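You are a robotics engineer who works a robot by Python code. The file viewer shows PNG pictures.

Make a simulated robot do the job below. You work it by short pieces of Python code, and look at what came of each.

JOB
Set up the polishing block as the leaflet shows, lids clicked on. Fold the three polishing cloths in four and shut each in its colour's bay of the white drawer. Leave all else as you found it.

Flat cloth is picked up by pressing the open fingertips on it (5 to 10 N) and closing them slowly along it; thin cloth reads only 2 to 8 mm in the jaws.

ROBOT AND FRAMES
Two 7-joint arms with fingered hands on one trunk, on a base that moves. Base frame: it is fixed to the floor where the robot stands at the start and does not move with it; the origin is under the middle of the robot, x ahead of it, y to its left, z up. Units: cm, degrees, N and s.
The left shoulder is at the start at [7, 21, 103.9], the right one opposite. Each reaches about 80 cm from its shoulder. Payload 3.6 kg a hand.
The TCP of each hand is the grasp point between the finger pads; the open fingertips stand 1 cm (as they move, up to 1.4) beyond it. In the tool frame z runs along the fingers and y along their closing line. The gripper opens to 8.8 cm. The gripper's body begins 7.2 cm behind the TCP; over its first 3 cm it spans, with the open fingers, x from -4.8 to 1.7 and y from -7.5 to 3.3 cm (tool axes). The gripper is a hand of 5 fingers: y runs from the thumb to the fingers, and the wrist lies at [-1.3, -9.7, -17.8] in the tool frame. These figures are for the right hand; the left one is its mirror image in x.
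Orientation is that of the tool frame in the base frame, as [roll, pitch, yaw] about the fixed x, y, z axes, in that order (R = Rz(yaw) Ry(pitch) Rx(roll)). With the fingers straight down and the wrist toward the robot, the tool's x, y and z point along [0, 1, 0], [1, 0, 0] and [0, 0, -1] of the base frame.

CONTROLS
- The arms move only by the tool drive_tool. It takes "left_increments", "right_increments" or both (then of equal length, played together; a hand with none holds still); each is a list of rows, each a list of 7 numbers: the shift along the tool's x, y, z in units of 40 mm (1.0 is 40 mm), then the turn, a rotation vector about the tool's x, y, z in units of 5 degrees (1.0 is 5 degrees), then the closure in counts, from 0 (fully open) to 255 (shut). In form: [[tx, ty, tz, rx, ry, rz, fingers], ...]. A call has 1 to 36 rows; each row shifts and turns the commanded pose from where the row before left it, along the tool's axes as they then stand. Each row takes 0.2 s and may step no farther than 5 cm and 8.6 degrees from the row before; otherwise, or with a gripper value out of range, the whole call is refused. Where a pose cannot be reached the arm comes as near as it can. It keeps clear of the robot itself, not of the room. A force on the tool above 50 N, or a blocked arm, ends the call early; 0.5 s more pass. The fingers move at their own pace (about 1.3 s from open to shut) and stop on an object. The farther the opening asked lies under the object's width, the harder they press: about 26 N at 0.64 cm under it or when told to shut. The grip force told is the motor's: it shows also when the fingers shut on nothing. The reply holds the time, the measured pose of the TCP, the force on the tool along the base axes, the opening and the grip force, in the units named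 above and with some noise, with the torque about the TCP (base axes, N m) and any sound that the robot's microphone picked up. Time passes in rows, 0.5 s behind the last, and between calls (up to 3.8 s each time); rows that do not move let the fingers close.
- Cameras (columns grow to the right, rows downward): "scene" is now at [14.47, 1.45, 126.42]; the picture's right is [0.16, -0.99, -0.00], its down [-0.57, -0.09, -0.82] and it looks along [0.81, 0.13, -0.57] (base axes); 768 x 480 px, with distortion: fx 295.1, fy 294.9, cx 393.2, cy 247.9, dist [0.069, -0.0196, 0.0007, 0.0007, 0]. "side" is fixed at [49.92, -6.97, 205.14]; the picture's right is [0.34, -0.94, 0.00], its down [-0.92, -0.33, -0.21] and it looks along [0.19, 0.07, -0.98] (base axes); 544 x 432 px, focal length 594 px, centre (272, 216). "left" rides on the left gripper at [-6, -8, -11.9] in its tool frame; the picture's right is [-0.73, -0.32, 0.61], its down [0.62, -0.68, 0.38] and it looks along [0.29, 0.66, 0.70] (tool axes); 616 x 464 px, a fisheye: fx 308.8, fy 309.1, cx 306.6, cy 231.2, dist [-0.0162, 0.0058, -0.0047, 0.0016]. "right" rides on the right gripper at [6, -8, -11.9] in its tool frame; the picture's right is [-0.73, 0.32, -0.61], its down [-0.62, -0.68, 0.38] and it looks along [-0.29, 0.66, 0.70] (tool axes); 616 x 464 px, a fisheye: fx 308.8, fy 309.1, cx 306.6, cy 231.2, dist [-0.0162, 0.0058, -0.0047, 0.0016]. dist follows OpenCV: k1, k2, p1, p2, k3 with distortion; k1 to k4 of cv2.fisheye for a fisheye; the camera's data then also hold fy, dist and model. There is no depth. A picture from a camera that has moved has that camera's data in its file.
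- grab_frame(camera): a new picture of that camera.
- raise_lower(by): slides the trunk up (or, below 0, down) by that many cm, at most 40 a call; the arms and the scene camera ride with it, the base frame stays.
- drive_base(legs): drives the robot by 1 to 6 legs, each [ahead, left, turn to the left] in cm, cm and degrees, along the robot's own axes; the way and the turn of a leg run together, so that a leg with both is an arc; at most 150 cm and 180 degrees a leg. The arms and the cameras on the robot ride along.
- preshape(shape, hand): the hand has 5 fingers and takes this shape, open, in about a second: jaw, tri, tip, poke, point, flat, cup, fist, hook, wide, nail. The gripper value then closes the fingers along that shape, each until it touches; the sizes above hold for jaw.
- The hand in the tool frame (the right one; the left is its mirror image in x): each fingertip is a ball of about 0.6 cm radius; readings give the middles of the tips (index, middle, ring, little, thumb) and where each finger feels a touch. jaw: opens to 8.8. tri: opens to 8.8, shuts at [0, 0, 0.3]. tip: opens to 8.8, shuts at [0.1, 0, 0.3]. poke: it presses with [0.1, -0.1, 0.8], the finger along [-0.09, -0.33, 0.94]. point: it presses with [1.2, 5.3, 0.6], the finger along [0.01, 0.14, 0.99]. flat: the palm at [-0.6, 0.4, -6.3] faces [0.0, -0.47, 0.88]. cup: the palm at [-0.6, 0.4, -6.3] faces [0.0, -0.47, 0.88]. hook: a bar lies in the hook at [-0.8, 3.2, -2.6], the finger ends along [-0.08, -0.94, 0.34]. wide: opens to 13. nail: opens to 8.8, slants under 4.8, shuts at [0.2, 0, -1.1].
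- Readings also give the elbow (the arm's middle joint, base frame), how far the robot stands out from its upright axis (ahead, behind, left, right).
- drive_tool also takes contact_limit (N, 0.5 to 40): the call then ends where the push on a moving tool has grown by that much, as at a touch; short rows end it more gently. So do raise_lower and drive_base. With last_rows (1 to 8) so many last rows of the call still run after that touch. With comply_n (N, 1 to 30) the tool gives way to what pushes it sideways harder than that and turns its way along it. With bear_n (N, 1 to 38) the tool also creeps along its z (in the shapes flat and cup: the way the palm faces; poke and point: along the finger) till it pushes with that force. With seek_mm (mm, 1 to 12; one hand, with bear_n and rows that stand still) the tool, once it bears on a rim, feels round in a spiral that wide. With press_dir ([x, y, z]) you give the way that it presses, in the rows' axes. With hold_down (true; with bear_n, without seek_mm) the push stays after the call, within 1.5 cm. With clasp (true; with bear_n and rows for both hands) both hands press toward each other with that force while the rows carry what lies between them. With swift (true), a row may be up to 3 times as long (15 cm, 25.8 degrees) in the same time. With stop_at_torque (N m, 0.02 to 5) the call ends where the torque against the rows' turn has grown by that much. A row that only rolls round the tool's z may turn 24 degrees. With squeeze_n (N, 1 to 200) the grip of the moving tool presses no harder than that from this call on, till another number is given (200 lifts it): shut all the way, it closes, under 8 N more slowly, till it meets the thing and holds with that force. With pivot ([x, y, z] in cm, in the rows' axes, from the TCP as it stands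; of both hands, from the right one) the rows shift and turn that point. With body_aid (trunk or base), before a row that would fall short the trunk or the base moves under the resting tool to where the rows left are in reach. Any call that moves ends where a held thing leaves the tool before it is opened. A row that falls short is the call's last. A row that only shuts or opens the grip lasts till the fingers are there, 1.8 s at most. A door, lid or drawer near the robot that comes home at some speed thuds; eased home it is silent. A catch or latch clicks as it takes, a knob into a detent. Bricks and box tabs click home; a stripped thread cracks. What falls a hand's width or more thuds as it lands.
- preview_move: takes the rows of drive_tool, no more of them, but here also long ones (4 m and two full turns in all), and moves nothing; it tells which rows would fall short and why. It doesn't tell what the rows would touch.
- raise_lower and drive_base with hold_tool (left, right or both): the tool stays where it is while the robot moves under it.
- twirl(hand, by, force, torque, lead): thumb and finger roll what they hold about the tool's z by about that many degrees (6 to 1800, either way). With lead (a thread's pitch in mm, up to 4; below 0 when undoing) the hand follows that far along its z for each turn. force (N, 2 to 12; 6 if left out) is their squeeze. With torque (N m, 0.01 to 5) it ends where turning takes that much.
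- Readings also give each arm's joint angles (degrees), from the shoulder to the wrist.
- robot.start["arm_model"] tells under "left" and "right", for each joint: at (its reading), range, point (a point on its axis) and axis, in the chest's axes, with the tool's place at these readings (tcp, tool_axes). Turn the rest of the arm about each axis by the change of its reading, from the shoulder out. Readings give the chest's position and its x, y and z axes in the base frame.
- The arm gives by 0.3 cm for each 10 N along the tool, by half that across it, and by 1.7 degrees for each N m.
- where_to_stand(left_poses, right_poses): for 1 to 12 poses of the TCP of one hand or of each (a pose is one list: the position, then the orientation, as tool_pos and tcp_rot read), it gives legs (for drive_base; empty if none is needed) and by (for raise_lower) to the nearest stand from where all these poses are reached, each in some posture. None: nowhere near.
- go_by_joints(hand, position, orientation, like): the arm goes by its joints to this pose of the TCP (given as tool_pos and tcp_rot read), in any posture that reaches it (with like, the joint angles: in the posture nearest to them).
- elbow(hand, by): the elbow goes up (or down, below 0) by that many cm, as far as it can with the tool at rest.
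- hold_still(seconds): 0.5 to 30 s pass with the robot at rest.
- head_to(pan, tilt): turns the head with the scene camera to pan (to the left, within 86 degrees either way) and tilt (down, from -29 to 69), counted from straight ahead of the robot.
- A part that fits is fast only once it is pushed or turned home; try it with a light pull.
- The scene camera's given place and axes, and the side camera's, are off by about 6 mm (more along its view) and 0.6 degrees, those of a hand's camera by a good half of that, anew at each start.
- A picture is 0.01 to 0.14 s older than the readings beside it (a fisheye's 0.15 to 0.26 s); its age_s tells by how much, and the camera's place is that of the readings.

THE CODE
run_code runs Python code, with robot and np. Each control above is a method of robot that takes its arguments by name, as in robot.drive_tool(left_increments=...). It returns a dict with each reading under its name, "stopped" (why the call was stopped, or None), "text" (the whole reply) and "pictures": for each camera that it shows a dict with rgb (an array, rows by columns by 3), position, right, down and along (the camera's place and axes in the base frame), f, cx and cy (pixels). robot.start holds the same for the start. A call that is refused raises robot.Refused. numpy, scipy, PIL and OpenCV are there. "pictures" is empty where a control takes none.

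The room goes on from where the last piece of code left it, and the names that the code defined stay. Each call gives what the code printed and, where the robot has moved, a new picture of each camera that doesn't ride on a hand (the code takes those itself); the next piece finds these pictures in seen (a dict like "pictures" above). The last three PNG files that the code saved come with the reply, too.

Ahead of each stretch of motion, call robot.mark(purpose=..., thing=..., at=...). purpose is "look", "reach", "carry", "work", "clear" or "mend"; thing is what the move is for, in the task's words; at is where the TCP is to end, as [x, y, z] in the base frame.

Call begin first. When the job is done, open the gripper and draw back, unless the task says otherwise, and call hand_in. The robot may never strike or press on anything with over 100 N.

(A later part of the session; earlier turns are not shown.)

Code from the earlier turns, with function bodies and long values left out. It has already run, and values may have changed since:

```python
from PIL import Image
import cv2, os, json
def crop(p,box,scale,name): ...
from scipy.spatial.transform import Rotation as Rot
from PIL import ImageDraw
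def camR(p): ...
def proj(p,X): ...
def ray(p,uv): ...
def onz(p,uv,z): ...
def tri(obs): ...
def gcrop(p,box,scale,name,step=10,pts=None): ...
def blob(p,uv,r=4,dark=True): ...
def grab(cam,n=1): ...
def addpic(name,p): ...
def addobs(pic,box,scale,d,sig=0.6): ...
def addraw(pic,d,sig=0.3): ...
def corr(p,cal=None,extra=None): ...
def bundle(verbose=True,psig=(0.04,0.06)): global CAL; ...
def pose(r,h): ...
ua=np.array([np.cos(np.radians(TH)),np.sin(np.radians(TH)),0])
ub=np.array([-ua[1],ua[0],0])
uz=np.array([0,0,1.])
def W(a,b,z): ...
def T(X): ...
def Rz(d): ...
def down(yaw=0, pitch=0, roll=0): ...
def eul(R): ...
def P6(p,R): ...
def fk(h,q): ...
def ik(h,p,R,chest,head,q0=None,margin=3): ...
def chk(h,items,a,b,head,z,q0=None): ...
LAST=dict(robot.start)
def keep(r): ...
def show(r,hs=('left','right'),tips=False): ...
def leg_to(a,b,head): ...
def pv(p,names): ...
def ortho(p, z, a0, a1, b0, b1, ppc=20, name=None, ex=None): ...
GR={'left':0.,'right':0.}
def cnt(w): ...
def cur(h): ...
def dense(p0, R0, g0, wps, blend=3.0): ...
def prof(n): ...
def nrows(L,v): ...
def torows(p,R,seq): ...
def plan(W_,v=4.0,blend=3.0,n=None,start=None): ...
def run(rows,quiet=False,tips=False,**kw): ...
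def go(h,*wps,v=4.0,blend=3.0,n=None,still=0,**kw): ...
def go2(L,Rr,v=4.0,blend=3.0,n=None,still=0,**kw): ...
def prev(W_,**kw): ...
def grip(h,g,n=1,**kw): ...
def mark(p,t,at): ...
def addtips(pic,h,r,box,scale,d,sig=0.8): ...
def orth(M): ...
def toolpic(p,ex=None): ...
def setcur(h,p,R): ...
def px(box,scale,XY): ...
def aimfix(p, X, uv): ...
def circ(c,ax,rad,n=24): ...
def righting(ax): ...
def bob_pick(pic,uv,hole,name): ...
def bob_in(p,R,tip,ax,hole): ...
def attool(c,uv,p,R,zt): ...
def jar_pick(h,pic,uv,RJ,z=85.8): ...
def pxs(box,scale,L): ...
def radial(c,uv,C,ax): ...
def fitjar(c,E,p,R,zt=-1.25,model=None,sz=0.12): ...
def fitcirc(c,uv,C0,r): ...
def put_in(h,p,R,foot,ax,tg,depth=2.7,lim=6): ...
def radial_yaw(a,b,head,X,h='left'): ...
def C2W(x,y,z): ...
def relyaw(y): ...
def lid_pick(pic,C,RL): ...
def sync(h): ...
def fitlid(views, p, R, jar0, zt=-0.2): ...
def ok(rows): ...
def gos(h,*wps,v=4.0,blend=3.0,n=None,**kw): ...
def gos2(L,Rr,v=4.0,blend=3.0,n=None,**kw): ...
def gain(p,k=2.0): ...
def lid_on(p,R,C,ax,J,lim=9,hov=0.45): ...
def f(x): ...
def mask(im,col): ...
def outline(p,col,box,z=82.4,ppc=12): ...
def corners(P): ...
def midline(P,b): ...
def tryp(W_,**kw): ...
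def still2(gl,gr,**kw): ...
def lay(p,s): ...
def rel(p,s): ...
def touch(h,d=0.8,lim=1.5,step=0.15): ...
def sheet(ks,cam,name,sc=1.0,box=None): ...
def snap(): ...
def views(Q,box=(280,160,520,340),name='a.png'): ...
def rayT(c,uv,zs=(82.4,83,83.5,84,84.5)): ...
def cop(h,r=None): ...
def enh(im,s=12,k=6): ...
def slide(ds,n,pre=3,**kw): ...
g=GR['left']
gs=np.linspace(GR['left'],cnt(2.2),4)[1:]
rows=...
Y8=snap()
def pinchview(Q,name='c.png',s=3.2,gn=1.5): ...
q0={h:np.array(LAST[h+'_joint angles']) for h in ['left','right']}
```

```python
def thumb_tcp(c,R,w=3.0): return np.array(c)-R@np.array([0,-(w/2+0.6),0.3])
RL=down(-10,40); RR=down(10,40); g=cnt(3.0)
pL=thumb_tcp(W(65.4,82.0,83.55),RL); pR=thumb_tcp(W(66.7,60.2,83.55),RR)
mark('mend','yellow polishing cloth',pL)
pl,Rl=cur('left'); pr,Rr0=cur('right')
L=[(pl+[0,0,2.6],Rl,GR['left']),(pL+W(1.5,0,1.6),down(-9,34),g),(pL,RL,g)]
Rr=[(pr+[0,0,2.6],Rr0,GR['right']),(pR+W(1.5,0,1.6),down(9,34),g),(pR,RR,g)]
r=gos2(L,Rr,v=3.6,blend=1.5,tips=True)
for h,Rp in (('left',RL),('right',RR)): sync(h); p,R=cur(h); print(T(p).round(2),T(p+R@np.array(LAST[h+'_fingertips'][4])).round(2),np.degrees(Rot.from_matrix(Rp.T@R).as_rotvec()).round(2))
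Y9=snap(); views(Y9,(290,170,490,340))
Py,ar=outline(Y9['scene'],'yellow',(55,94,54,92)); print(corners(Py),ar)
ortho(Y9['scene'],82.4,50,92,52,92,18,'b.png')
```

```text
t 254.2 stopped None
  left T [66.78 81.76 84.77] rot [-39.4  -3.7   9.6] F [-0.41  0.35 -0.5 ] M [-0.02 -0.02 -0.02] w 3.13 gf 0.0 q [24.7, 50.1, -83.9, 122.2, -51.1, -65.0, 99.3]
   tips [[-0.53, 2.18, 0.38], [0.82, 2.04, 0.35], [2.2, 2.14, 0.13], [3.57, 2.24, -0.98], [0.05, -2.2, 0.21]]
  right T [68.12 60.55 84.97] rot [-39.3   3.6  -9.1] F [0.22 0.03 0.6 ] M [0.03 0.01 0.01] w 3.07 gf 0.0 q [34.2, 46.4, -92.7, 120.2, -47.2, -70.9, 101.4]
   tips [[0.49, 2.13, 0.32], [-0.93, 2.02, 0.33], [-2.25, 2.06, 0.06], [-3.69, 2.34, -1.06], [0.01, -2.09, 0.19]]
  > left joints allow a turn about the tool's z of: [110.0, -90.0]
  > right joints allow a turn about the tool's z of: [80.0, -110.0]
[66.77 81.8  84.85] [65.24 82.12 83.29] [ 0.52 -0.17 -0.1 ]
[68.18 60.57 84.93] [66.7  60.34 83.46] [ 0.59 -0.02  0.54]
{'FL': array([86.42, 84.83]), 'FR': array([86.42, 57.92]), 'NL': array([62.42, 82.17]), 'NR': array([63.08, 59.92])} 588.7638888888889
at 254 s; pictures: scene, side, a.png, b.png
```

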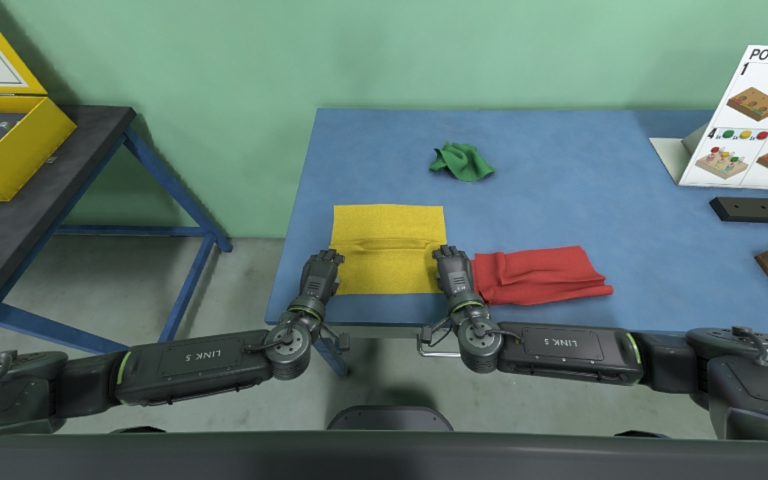

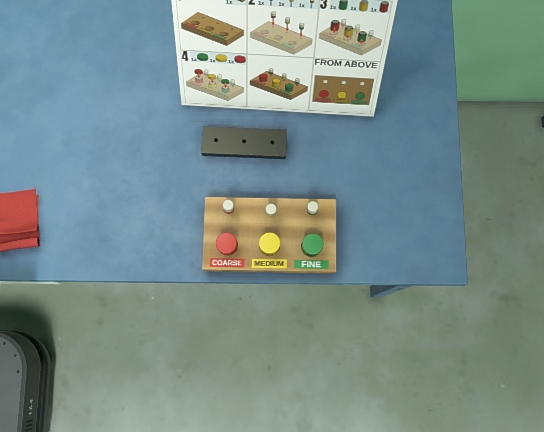

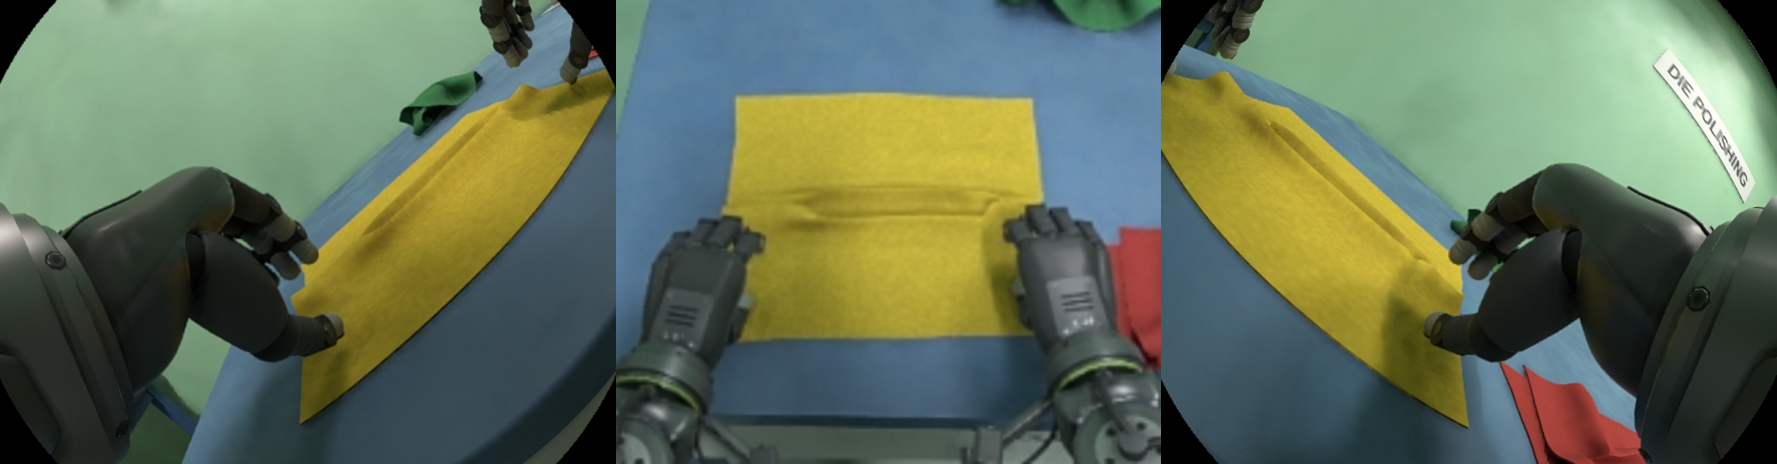

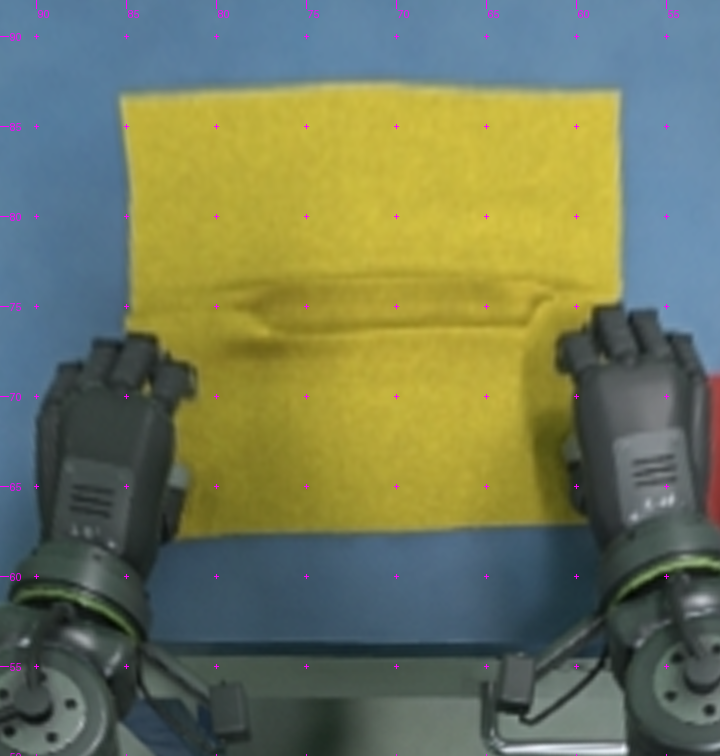

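```python
ims=[]
ortho(Y9['left'],82.35,53,70,68,90,40,'a.png'); ortho(Y9['right'],82.35,53,70,52,74,40,'b.png')
for h,bs in (('left',(84,82,80,76,72)),('right',(58,60,62,66,70))):
    P_,_=outline(Y9[h],'yellow',(55,70,54,92),ppc=30)
    print(h,[(b,round(float(P_[np.abs(P_[:,1]-b)<0.3,0].min()),2)) for b in bs])
print([(b,round(float(Py[np.abs(Py[:,1]-b)<0.3,0].min()),2)) for b in (80,76,72,66,62)])
```

```text
left [(84, 61.27), (82, 61.47), (80, 61.7), (76, 61.93), (72, 61.87)]
right [(58, 62.37), (60, 62.33), (62, 62.23), (66, 62.1), (70, 61.9)]
[(80, 62.42), (76, 62.58), (72, 62.67), (66, 62.92), (62, 63.08)]
at 254 s; pictures: a.png, b.png
```

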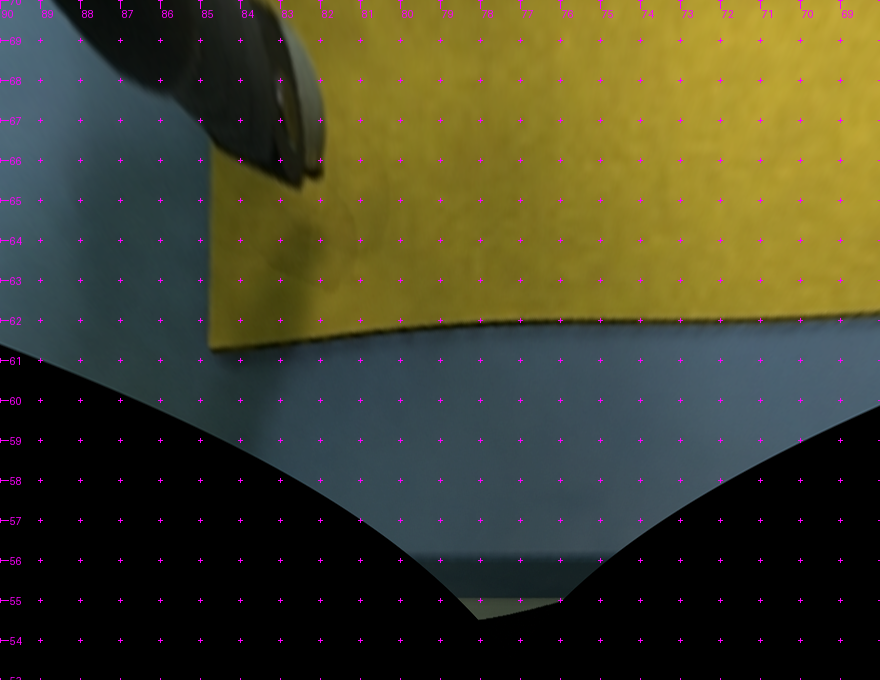

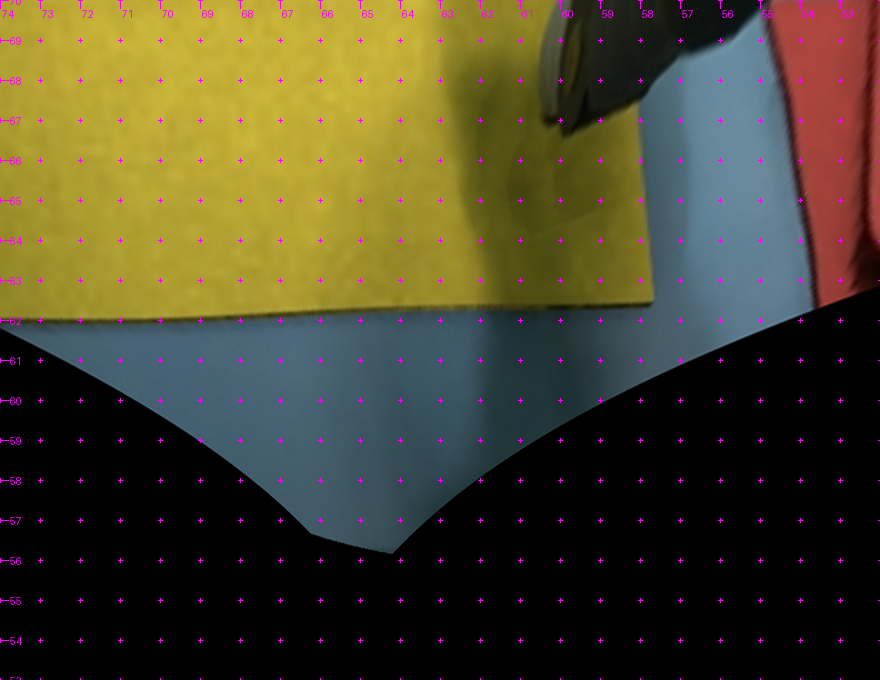

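```python
mark('work','yellow polishing cloth',cur('left')[0]+W(-7.4,0,-0.3))
dn=(cur('left')[1].T@np.array([0,0,-1.])).round(3).tolist(); dn[0]=0.0; print(dn)
r=slide({'left':(-7.35,0),'right':(-8.2,0)},8,pre=3,bear_n=4,press_dir=dn,tips=True)
for h in ['left','right']: sync(h); p,R=cur(h); print(T(p).round(2),T(p+R@np.array(LAST[h+'_fingertips'][4])).round(2))
Y10=snap(); views(Y10,(290,190,490,360))
ortho(Y10['scene'],82.35,50,92,52,92,18,'b.png')
pinchview(Y10,gn=1.2)
```

```text
[0.0, -0.636, 0.772]
t 257.0 stopped None
  left T [59.4  81.7  84.17] rot [-39.4  -3.7   9.6] F [ 1.2  -0.52  4.9 ] M [0.   0.   0.02] w 2.95 gf 0.1 q [15.2, 52.2, -87.1, 127.3, -62.3, -71.0, 100.2]
   tips [[-0.53, 2.18, 0.38], [0.82, 2.04, 0.35], [2.2, 2.14, 0.13], [3.57, 2.24, -0.98], [-0.03, -1.89, 0.24]]
  right T [59.8  60.56 84.14] rot [-39.3   3.6  -9.1] F [1.46 0.24 4.4 ] M [-0.02  0.05  0.  ] w 2.92 gf 0.0 q [23.9, 47.9, -96.4, 126.1, -59.1, -78.3, 100.8]
   tips [[0.49, 2.13, 0.32], [-0.93, 2.02, 0.33], [-2.25, 2.06, 0.06], [-3.69, 2.34, -1.06], [-0.04, -1.87, 0.18]]
  > left joints allow a turn about the tool's z of: [240.0, -90.0]
  > right joints allow a turn about the tool's z of: [90.0, -250.0]
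[59.43 81.74 84.19] [58.13 81.93 82.8 ]
[59.93 60.62 84.09] [58.63 60.37 82.76]
at 257 s; pictures: scene, side, a.png, b.png, c.png
```

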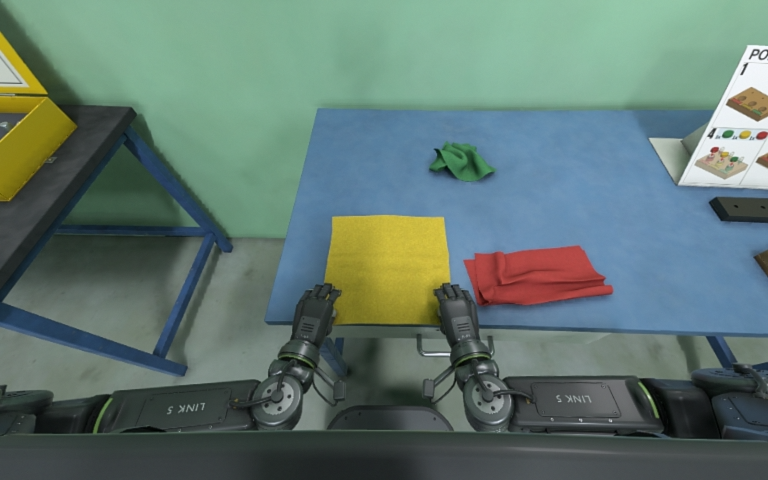

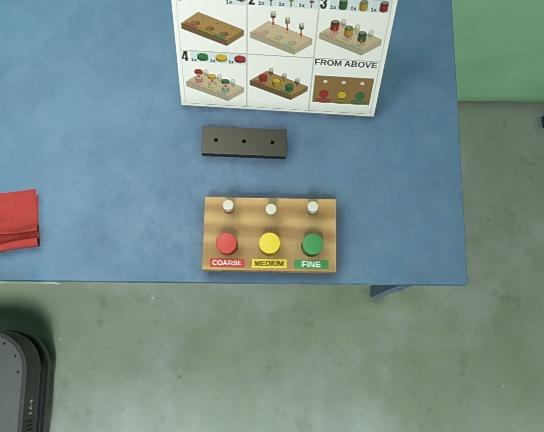

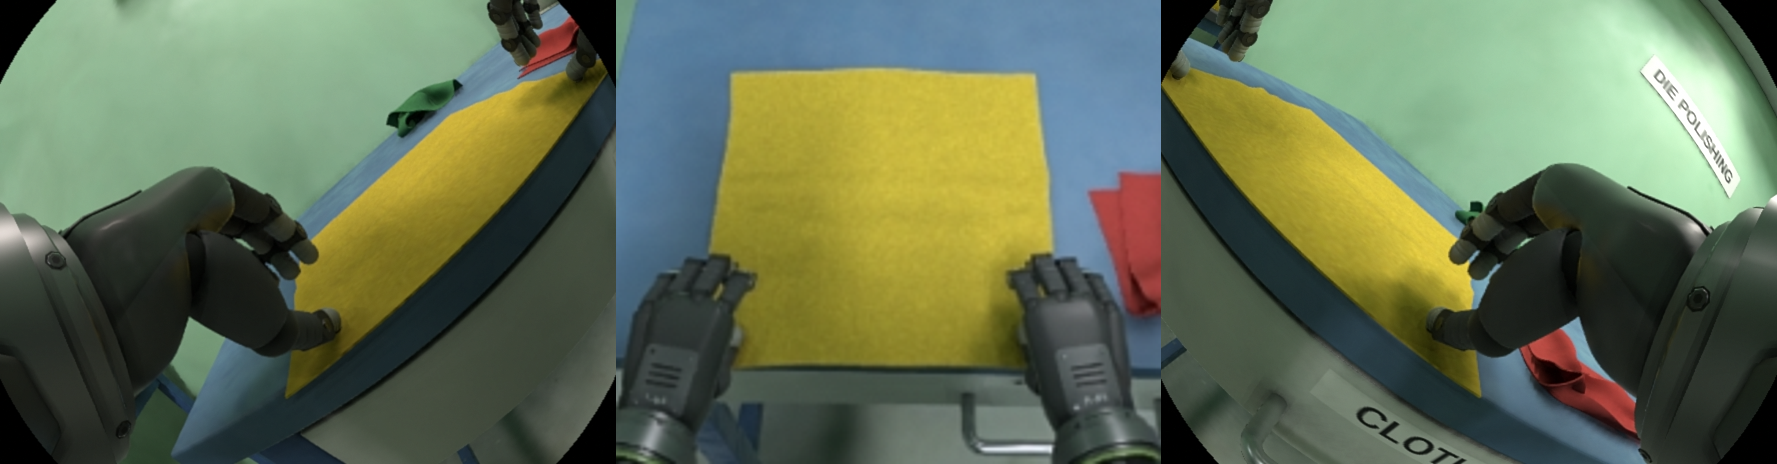

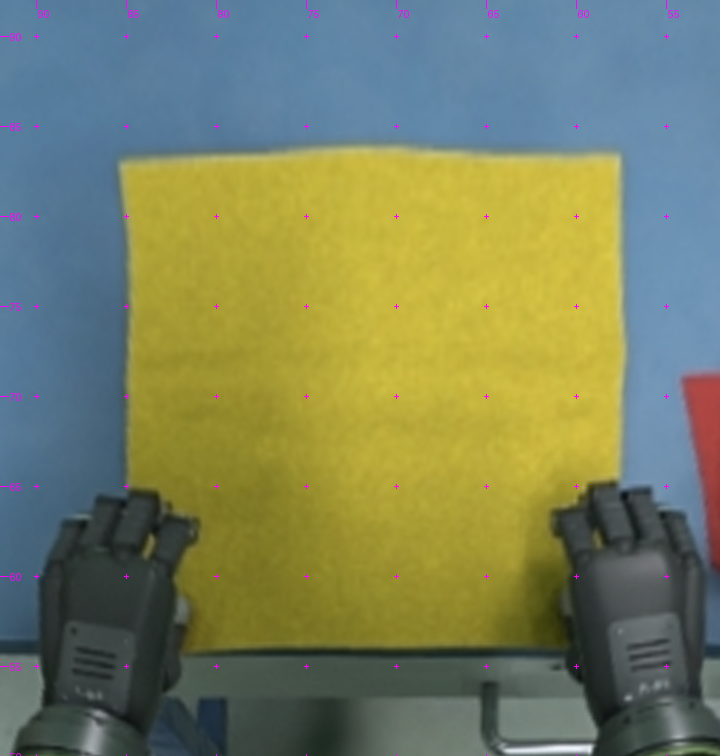

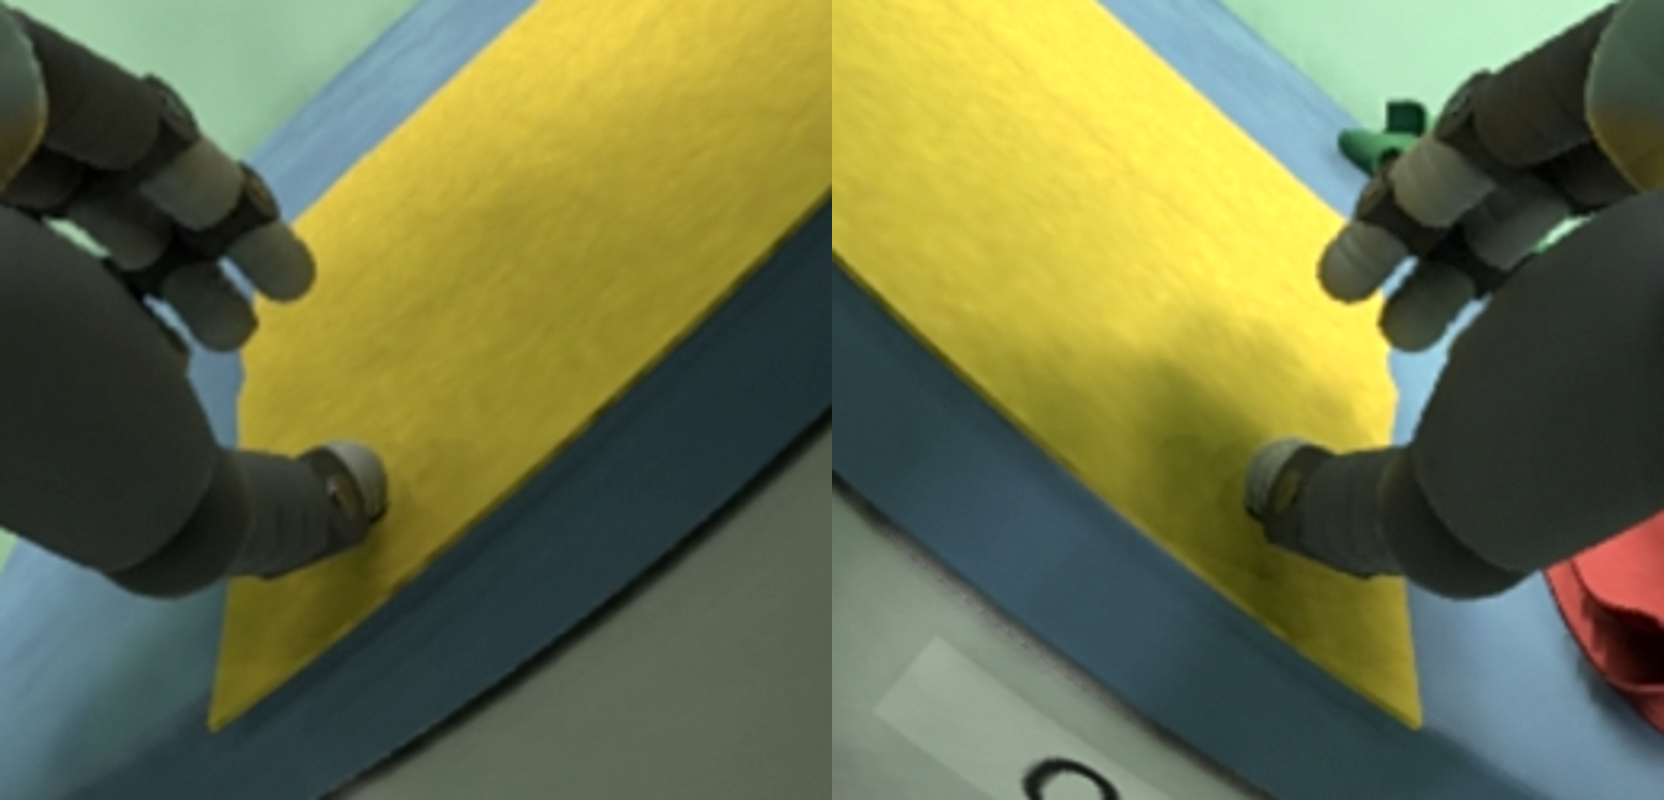

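```python
a=ortho(Y10['left'],82.27,52,62,72,90,50,'a.png'); b=ortho(Y10['right'],82.27,52,62,52,70,50,'b.png')
for h,bs in (('left',(84,82,80,76)),('right',(58.5,60,62,66))):
    P_,_=outline(Y10[h],'yellow',(52,70,54,92),z=82.27,ppc=30)
    print(h,[(b,round(float(P_[np.abs(P_[:,1]-b)<0.3,0].min()),2)) for b in bs],T(corr(Y10[h])['position']))
```

```text
left [(84, 55.27), (82, 55.5), (80, 55.7), (76, 55.87)] [44.89 78.2  88.3 ]
right [(58.5, 55.47), (60, 55.53), (62, 55.67), (66, 55.7)] [45.6  64.05 88.24]
at 257 s; pictures: a.png, b.png
```

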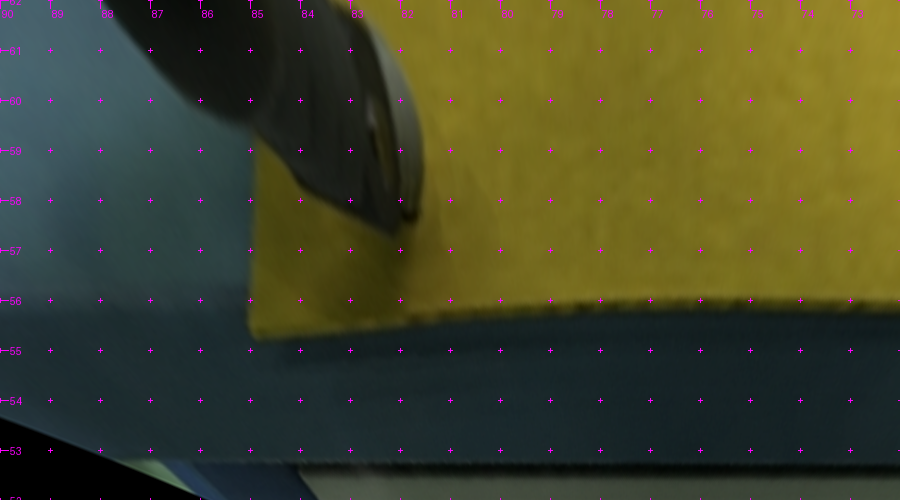

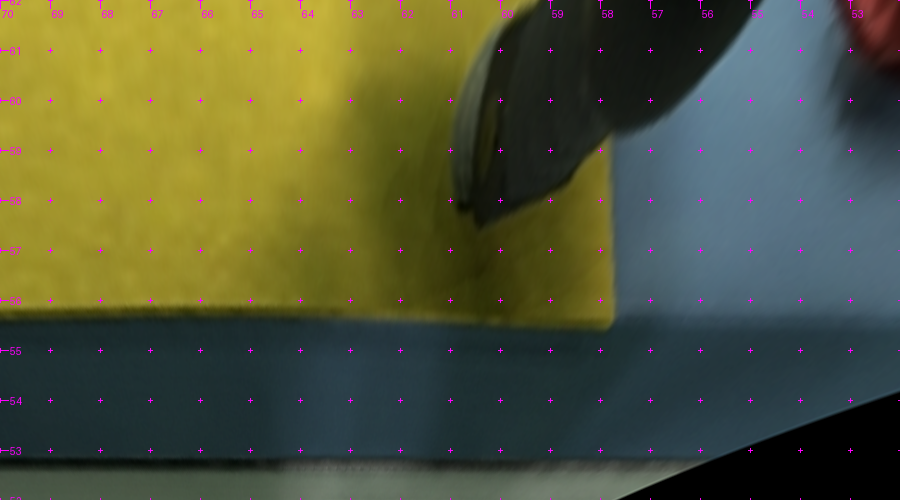

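```python
r=slide({'left':(-1.2,0),'right':(-1.25,0)},3,pre=0,bear_n=4.5,press_dir=dn,tips=True)
for h in ['left','right']: sync(h); p,R=cur(h); print(T(p).round(2),T(p+R@np.array(LAST[h+'_fingertips'][4])).round(2))
Y11=snap()
ortho(Y11['scene'],82.35,50,92,52,92,18,'b.png')
pinchview(Y11,gn=1.2)
Py,ar=outline(Y11['scene'],'yellow',(50,94,54,92)); print(corners(Py),[(b,round(float(Py[np.abs(Py[:,1]-b)<0.3,0].min()),2)) for b in (80,76,72,66,62)])
for h,bs in (('left',(84,82,80,76)),('right',(58.5,60,62,66))):
    P_,_=outline(Y11[h],'yellow',(50,70,54,92),z=82.27,ppc=30)
    print(h,[(b,round(float(P_[np.abs(P_[:,1]-b)<0.3,0].min()),2)) for b in bs],T(corr(Y11[h])['position']))
```

```text
t 258.2 stopped None
  left T [58.1  81.89 84.29] rot [-39.4  -3.5   9.5] F [1.53 0.74 7.6 ] M [ 0.02  0.06 -0.04] w 3.28 gf 0.0 q [13.7, 52.6, -87.7, 128.4, -64.0, -72.2, 100.0]
   tips [[-0.53, 2.18, 0.38], [0.82, 2.04, 0.35], [2.2, 2.14, 0.13], [3.57, 2.24, -0.98], [-0.01, -2.18, 0.19]]
  right T [58.69 60.56 84.26] rot [-39.5   3.5  -8.9] F [ 0.91 -0.74  7.8 ] M [-0.03  0.05  0.  ] w 3.25 gf 0.1 q [22.4, 48.2, -97.0, 127.2, -60.9, -79.5, 100.3]
   tips [[0.49, 2.13, 0.32], [-0.93, 2.02, 0.33], [-2.25, 2.06, 0.06], [-3.69, 2.34, -1.06], [-0.05, -2.09, 0.15]]
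  > left joints allow a turn about the tool's z of: [240.0, -90.0]
  > right joints allow a turn about the tool's z of: [90.0, -250.0]
[58.11 81.88 84.28] [56.57 82.13 82.74]
[58.72 60.53 84.27] [57.23 60.24 82.82]
{'FL': array([81.17, 85.  ]), 'FR': array([81.5 , 57.92]), 'NL': array([54.42, 81.83]), 'NR': array([54.58, 60.5 ])} [(80, 54.42), (76, 54.58), (72, 54.5), (66, 54.58), (62, 54.58)]
left [(84, 53.13), (82, 53.3), (80, 53.47), (76, 53.33)] [43.56 78.29 88.37]
right [(58.5, 53.67), (60, 53.77), (62, 53.73), (66, 53.63)] [44.29 63.88 88.47]
at 258 s; pictures: scene, side, b.png, c.png
```

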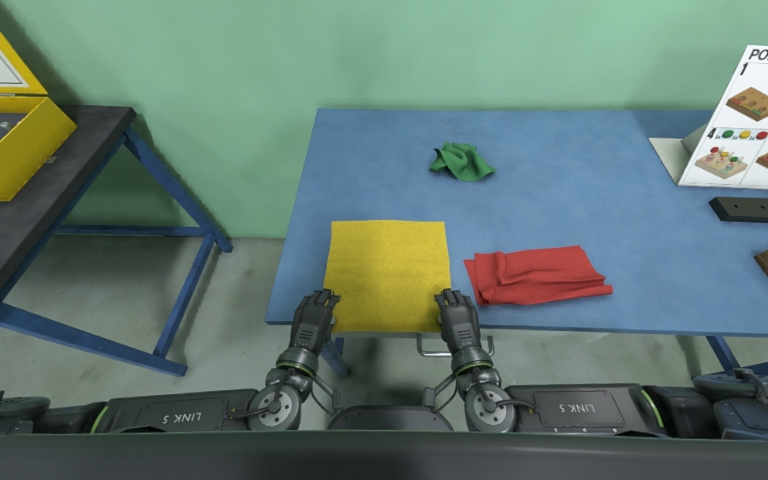

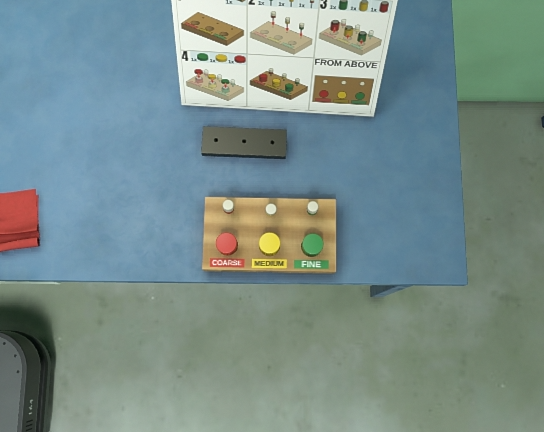

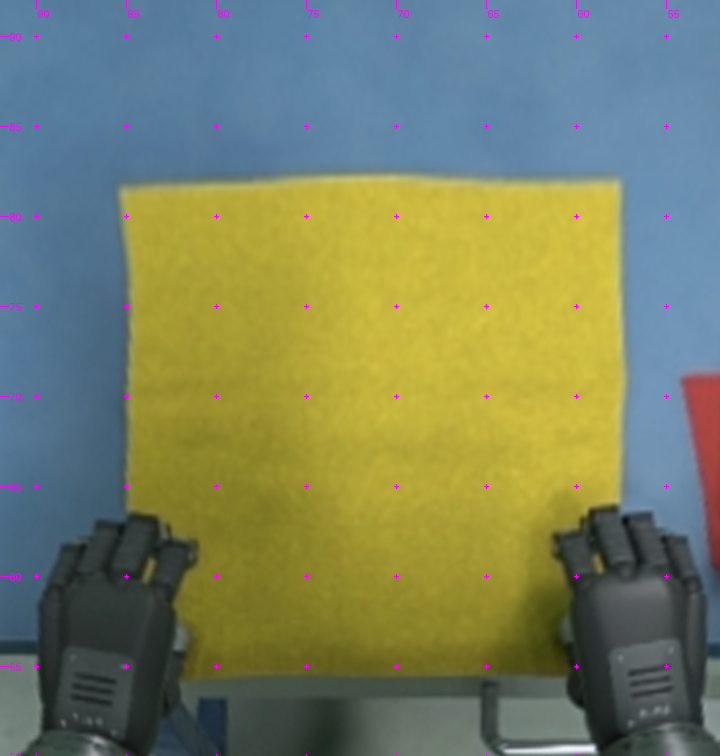

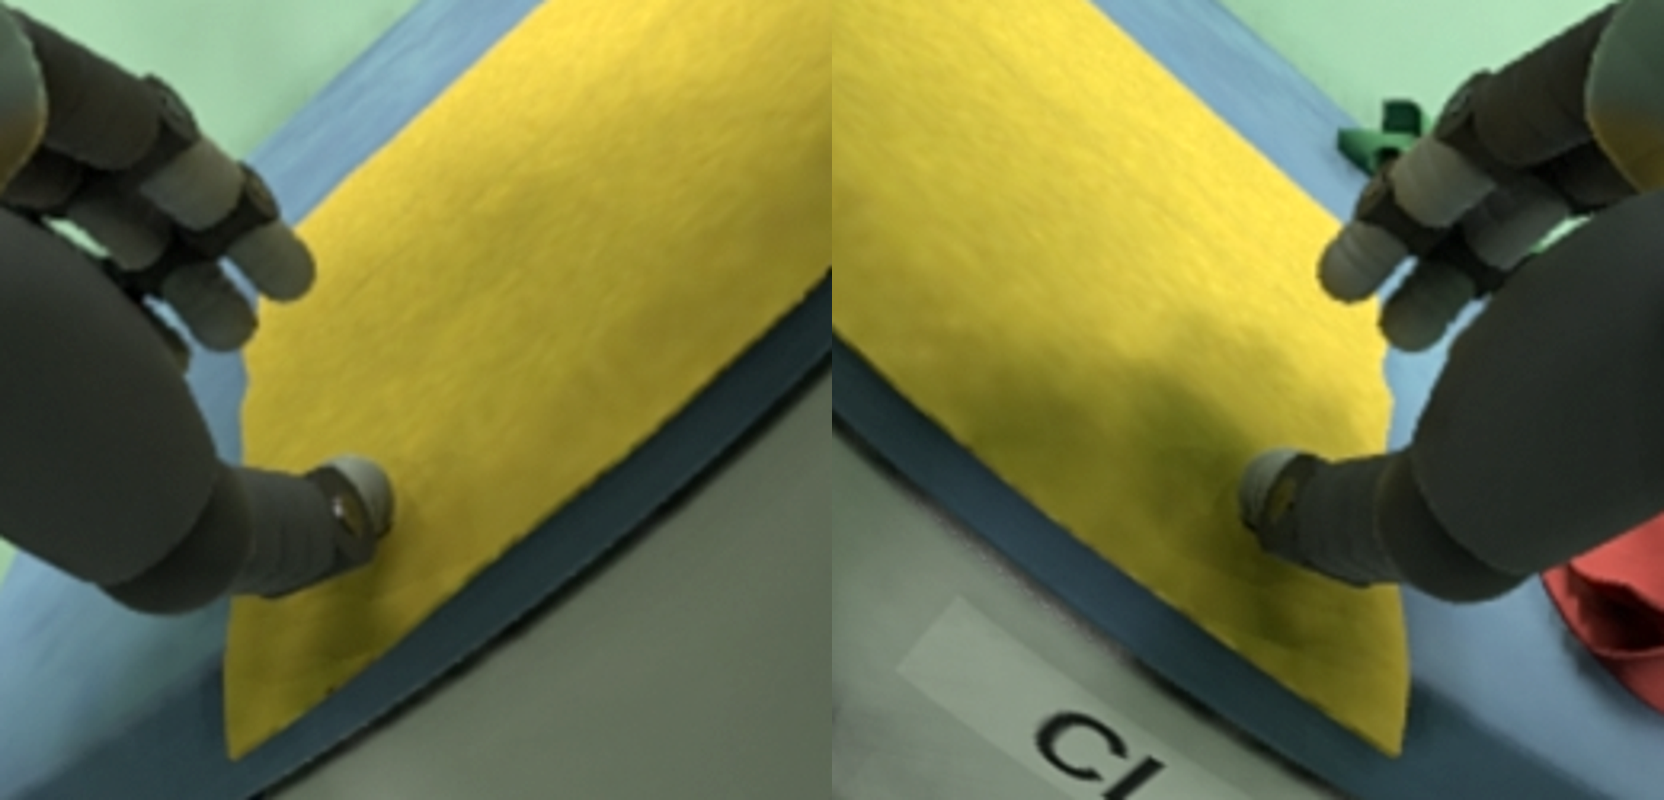

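```python
g=cnt(3.2)
def rimpath(h,b,toe=14,pit=56):
    s=-1 if h=='left' else 1
    p,R=cur(h); c=T(p+R@np.array([0,-2.2,0.2]))
    wp=[]
    for (a,z,f) in [(c[0]-0.2,83.7,0.1),(53.0,83.4,0.5),(52.9,80.2,0.9),(55.15,80.2,1.0)]:
        Rk=down(s*(10+(toe-10)*f),40+(pit-40)*f); wp.append((W(a,c[1]+(b-c[1])*f,z)-Rk@np.array([0,-2.2,0.25]),Rk,g))
    return wp
L=rimpath('left',82.4); Rr=rimpath('right',60.1)
mark('reach','yellow polishing cloth',L[-1][0])
print(tryp({'left':L,'right':Rr},n=11,blend=1.0))
r=gos2(L,Rr,n=11,blend=1.0,tips=True)
for h in ['left','right']: sync(h); p,R=cur(h); print(T(p).round(2),T(p+R@np.array(LAST[h+'_fingertips'][4])).round(2),T(p+R@np.array(LAST[h+'_fingertips'][0])).round(2))
Y12=snap()
ortho(Y12['scene'],82.35,50,92,52,92,18,'b.png')
pinchview(Y12,gn=1.3)
```

```text
every row is in reach
t 260.7 stopped None
  left T [56.14 82.08 82.03] rot [-55.8  -7.   12.9] F [ 0.25 -0.19  0.1 ] M [ 0.03 -0.01  0.01] w 3.24 gf 0.1 q [-3.5, 48.6, -75.7, 112.1, -97.7, -67.0, 119.9]
   tips [[-0.41, 2.24, 0.29], [0.82, 2.04, 0.35], [2.27, 2.24, 0.09], [3.57, 2.24, -0.98], [0.05, -2.31, 0.17]]
  right T [56.08 60.5  81.92] rot [-55.5   6.6 -13.1] F [-1.06  0.9   0.1 ] M [ 0.02 -0.03  0.03] w 3.17 gf 0.1 q [-0.2, 46.0, -80.3, 111.8, -95.2, -69.8, 116.1]
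   tips [[0.52, 2.21, 0.23], [-0.9, 2.12, 0.38], [-2.3, 2.25, 0.09], [-3.63, 2.42, -1.01], [-0.01, -2.25, 0.13]]
  > left joints allow a turn about the tool's z of: [80.0, -150.0]
  > right joints allow a turn about the tool's z of: [140.0, -80.0]
[56.12 82.13 81.96] [55.02 82.46 79.95] [57.47 81.37 83.65]
[56.08 60.35 81.89] [54.96 60.05 79.95] [57.34 61.22 83.58]
at 261 s; pictures: scene, side, b.png, c.png
```

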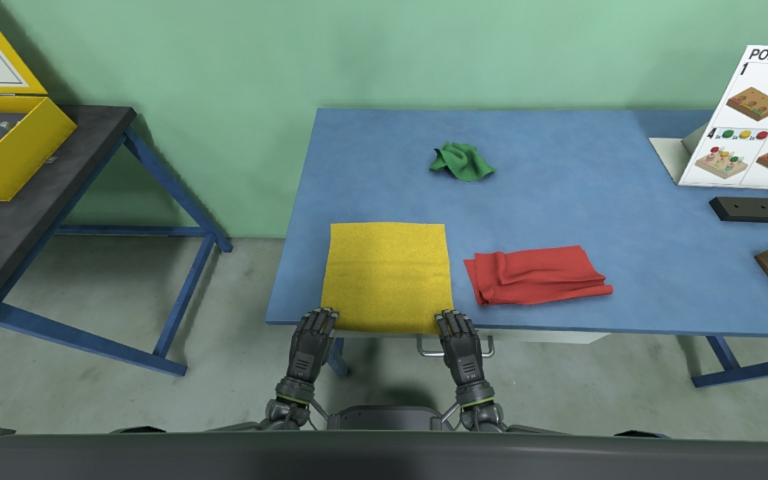

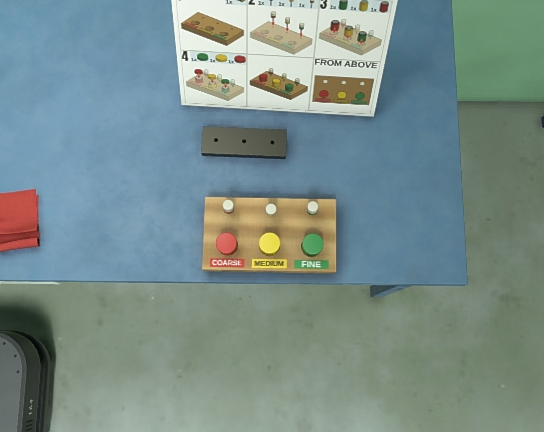

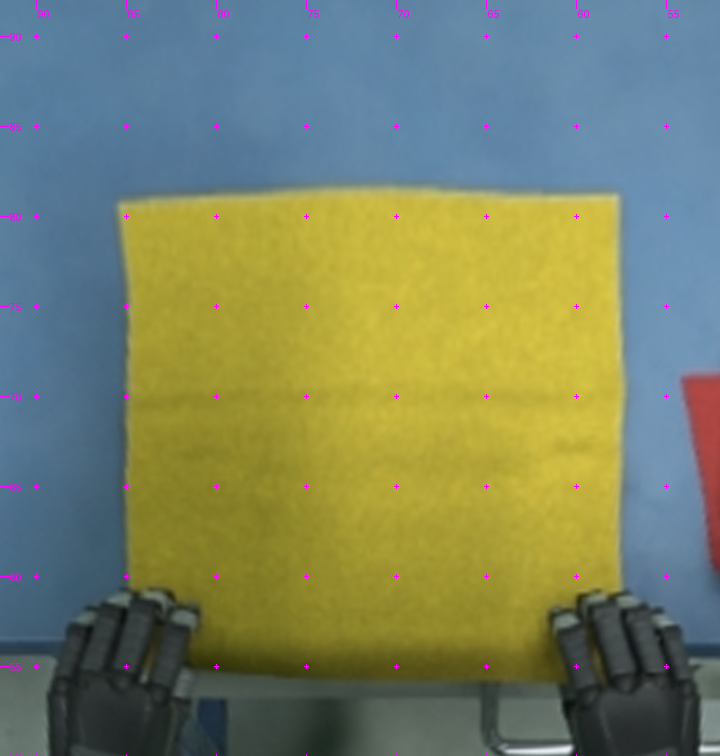

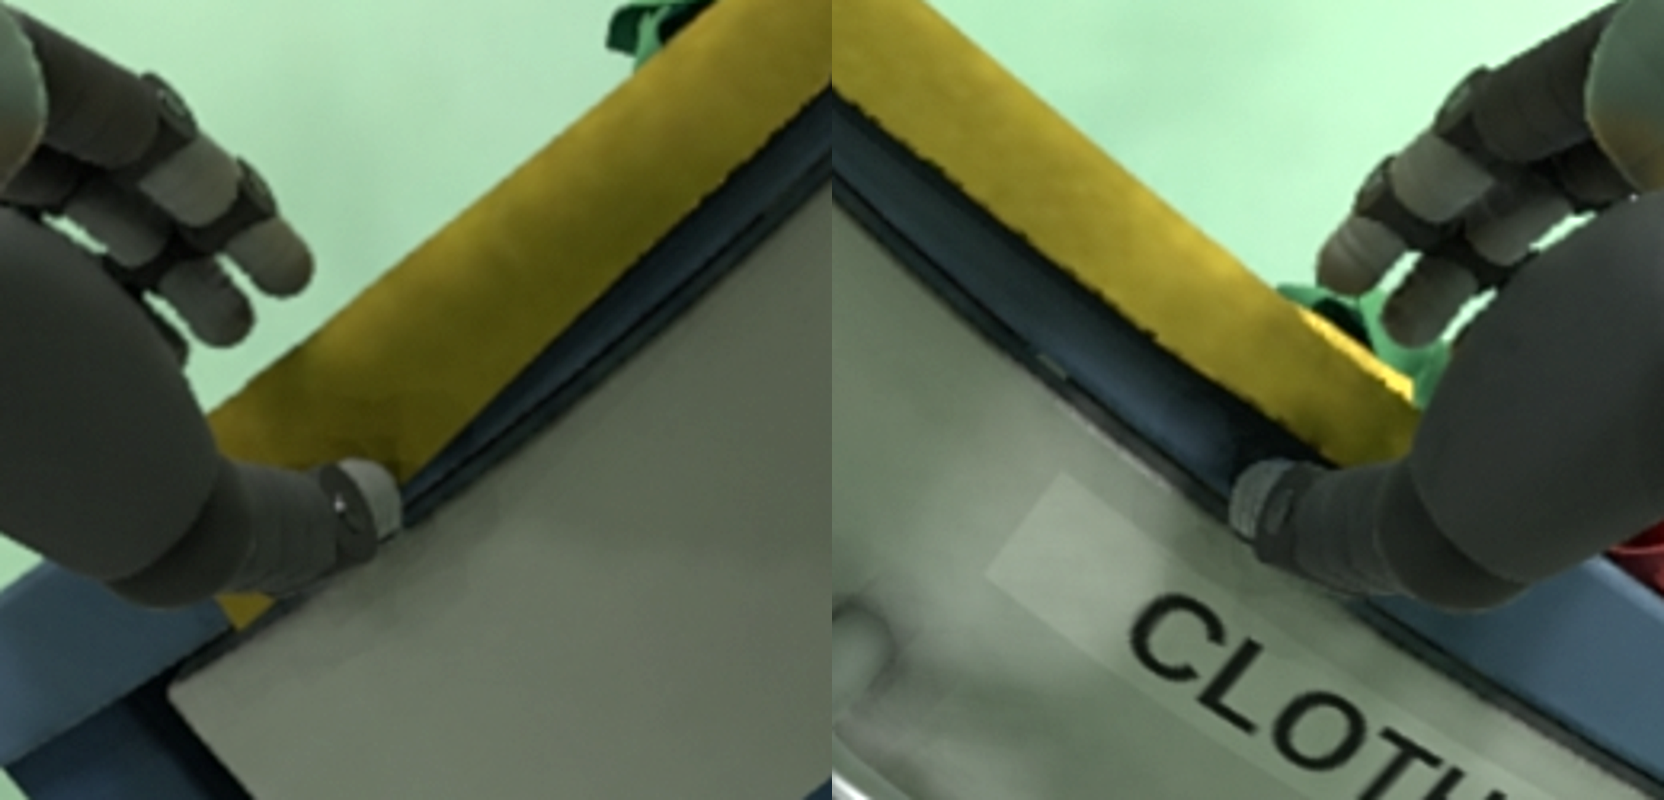

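```python
def front(p,a,z0,z1,b0,b1,ppc=50,name=None,gn=1.5,pts=None):
    zz=np.arange(z1,z0,-1/ppc); bb=np.arange(b1,b0,-1/ppc); B,Z=np.meshgrid(bb,zz)
    X=a*ua+B.reshape(-1,1)*ub+Z.reshape(-1,1)*uz
    uv=proj(corr(p),X).reshape(Z.shape+(2,)).astype(np.float32)
    im=cv2.remap(p['rgb'],uv[...,0],uv[...,1],cv2.INTER_CUBIC); im=np.clip(im*float(gn),0,255).astype(np.uint8)
    I=Image.fromarray(im); d=ImageDraw.Draw(I); stp=1 if ppc>=30 else 2
    for z in range(int(np.ceil(z0)),int(z1)+1,stp):
        y=(z1-z)*ppc; d.text((10,y-5),str(z),fill=(255,0,255))
        for b in range(int(np.ceil(b0)),int(b1)+1,stp):
            x=(b1-b)*ppc; d.line([x-2,y,x+2,y],fill=(255,0,255)); d.line([x,y-2,x,y+2],fill=(255,0,255))
    for b in range(int(np.ceil(b0)),int(b1)+1,stp): d.text(((b1-b)*ppc+2,8),str(b),fill=(255,0,255))
    if name: I.save(name)
    return np.array(I)
Image.fromarray(np.vstack([front(Y12['left'],54.7,76,85,66,88),front(Y12['right'],54.7,76,85,54,76)])).save('a.png')
ortho(Y12['scene'],80.7,50,60,54,88,40,'b.png')
print(T(corr(Y12['left'])['position']),T(corr(Y12['right'])['position']),T(corr(Y12['scene'])['position']))
```

```text
[40.75 79.79 81.9 ] [40.78 62.32 82.  ] [ 37.01  70.15 140.47]
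at 261 s; pictures: a.png, b.png
```

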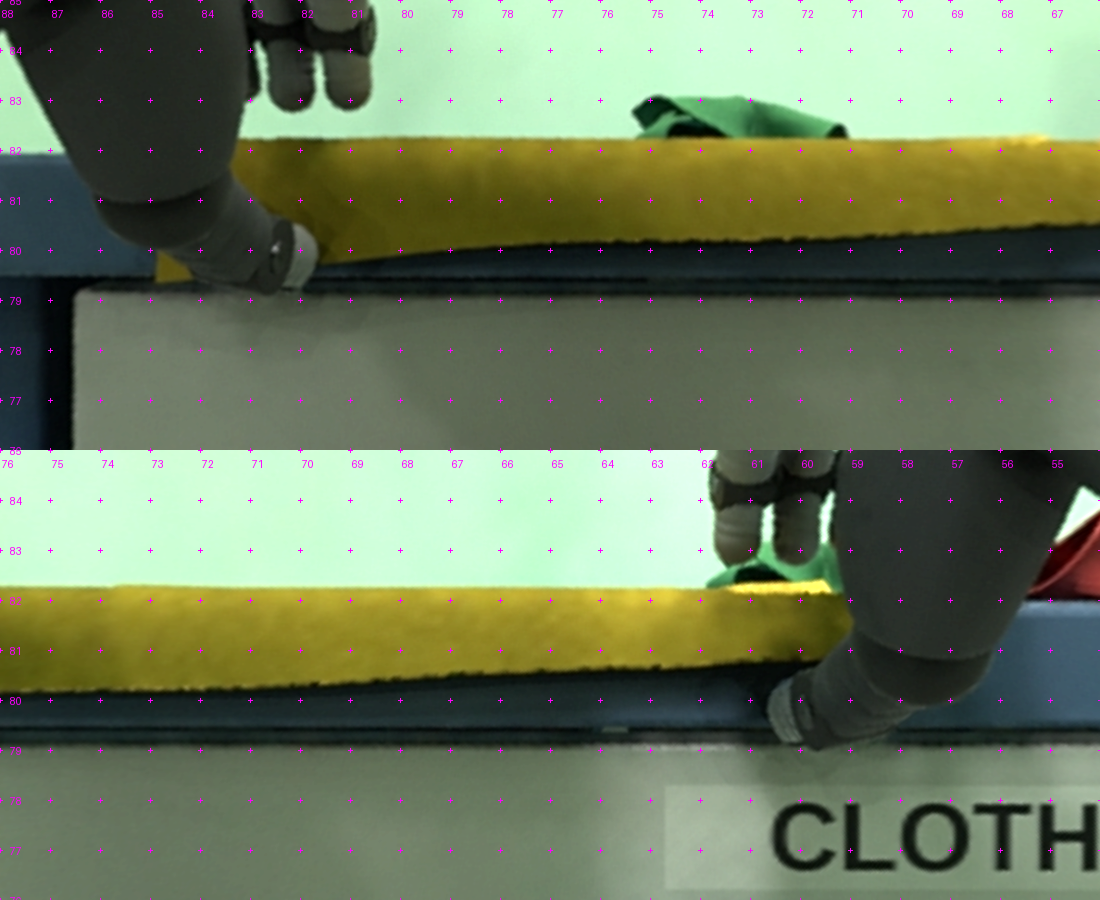

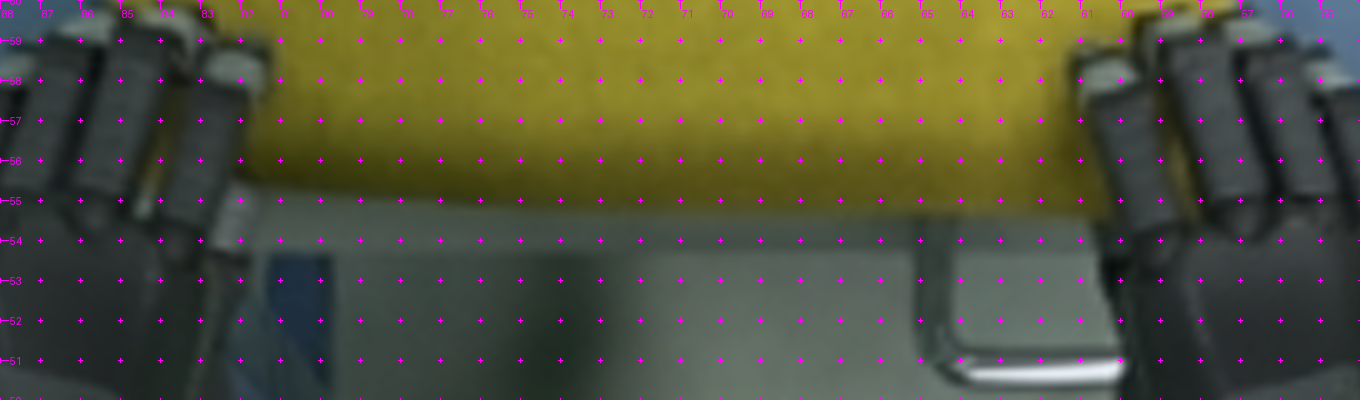

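```python
p,R=cur('left')
def th(a,b,z,R,w): return W(a,b,z)-R@np.array([0,-(w/2+0.65),0.2])
L=[(th(53.5,82.4,79.8,R,3.8),R,cnt(3.8)),(th(53.6,82.4,78.4,R,5.2),R,cnt(5.2)),(th(55.5,82.4,78.4,R,5.2),R,cnt(5.2)),(th(55.45,82.4,79.4,R,5.2),R,cnt(5.2))]
mark('mend','yellow polishing cloth',L[-1][0])
r=gos('left',*L,n=9,blend=0.6,tips=True)
h='left'; sync(h); p,R=cur(h); print(T(p).round(2),T(p+R@np.array(LAST[h+'_fingertips'][4])).round(2),T(p+R@np.array(LAST[h+'_fingertips'][0])).round(2))
Y13=snap(); pinchview(Y13,gn=1.3)
Image.fromarray(np.vstack([front(Y13['left'],54.7,76,85,66,88),front(Y13['right'],54.7,76,85,54,76)])).save('a.png')
ortho(Y13['scene'],80.7,50,60,54,88,40,'b.png')
```

```text
t 262.8 stopped None
  left T [57.13 82.05 82.34] rot [-55.7  -7.   13. ] F [-0.51  0.07 -0.4 ] M [-0.    0.02  0.  ] w 5.07 gf 0.2 q [-2.7, 48.5, -74.7, 112.5, -96.5, -65.7, 119.5]
   tips [[-0.48, 3.14, 0.35], [0.97, 3.23, 0.29], [2.3, 3.22, 0.02], [3.59, 3.42, -0.98], [0.08, -3.18, 0.18]]
  > left joints allow a turn about the tool's z of: [80.0, -150.0]
[57.12 82.03 82.35] [55.56 82.51 79.61] [58.99 81.07 84.76]
at 263 s; pictures: scene, side, c.png, a.png, b.png
```

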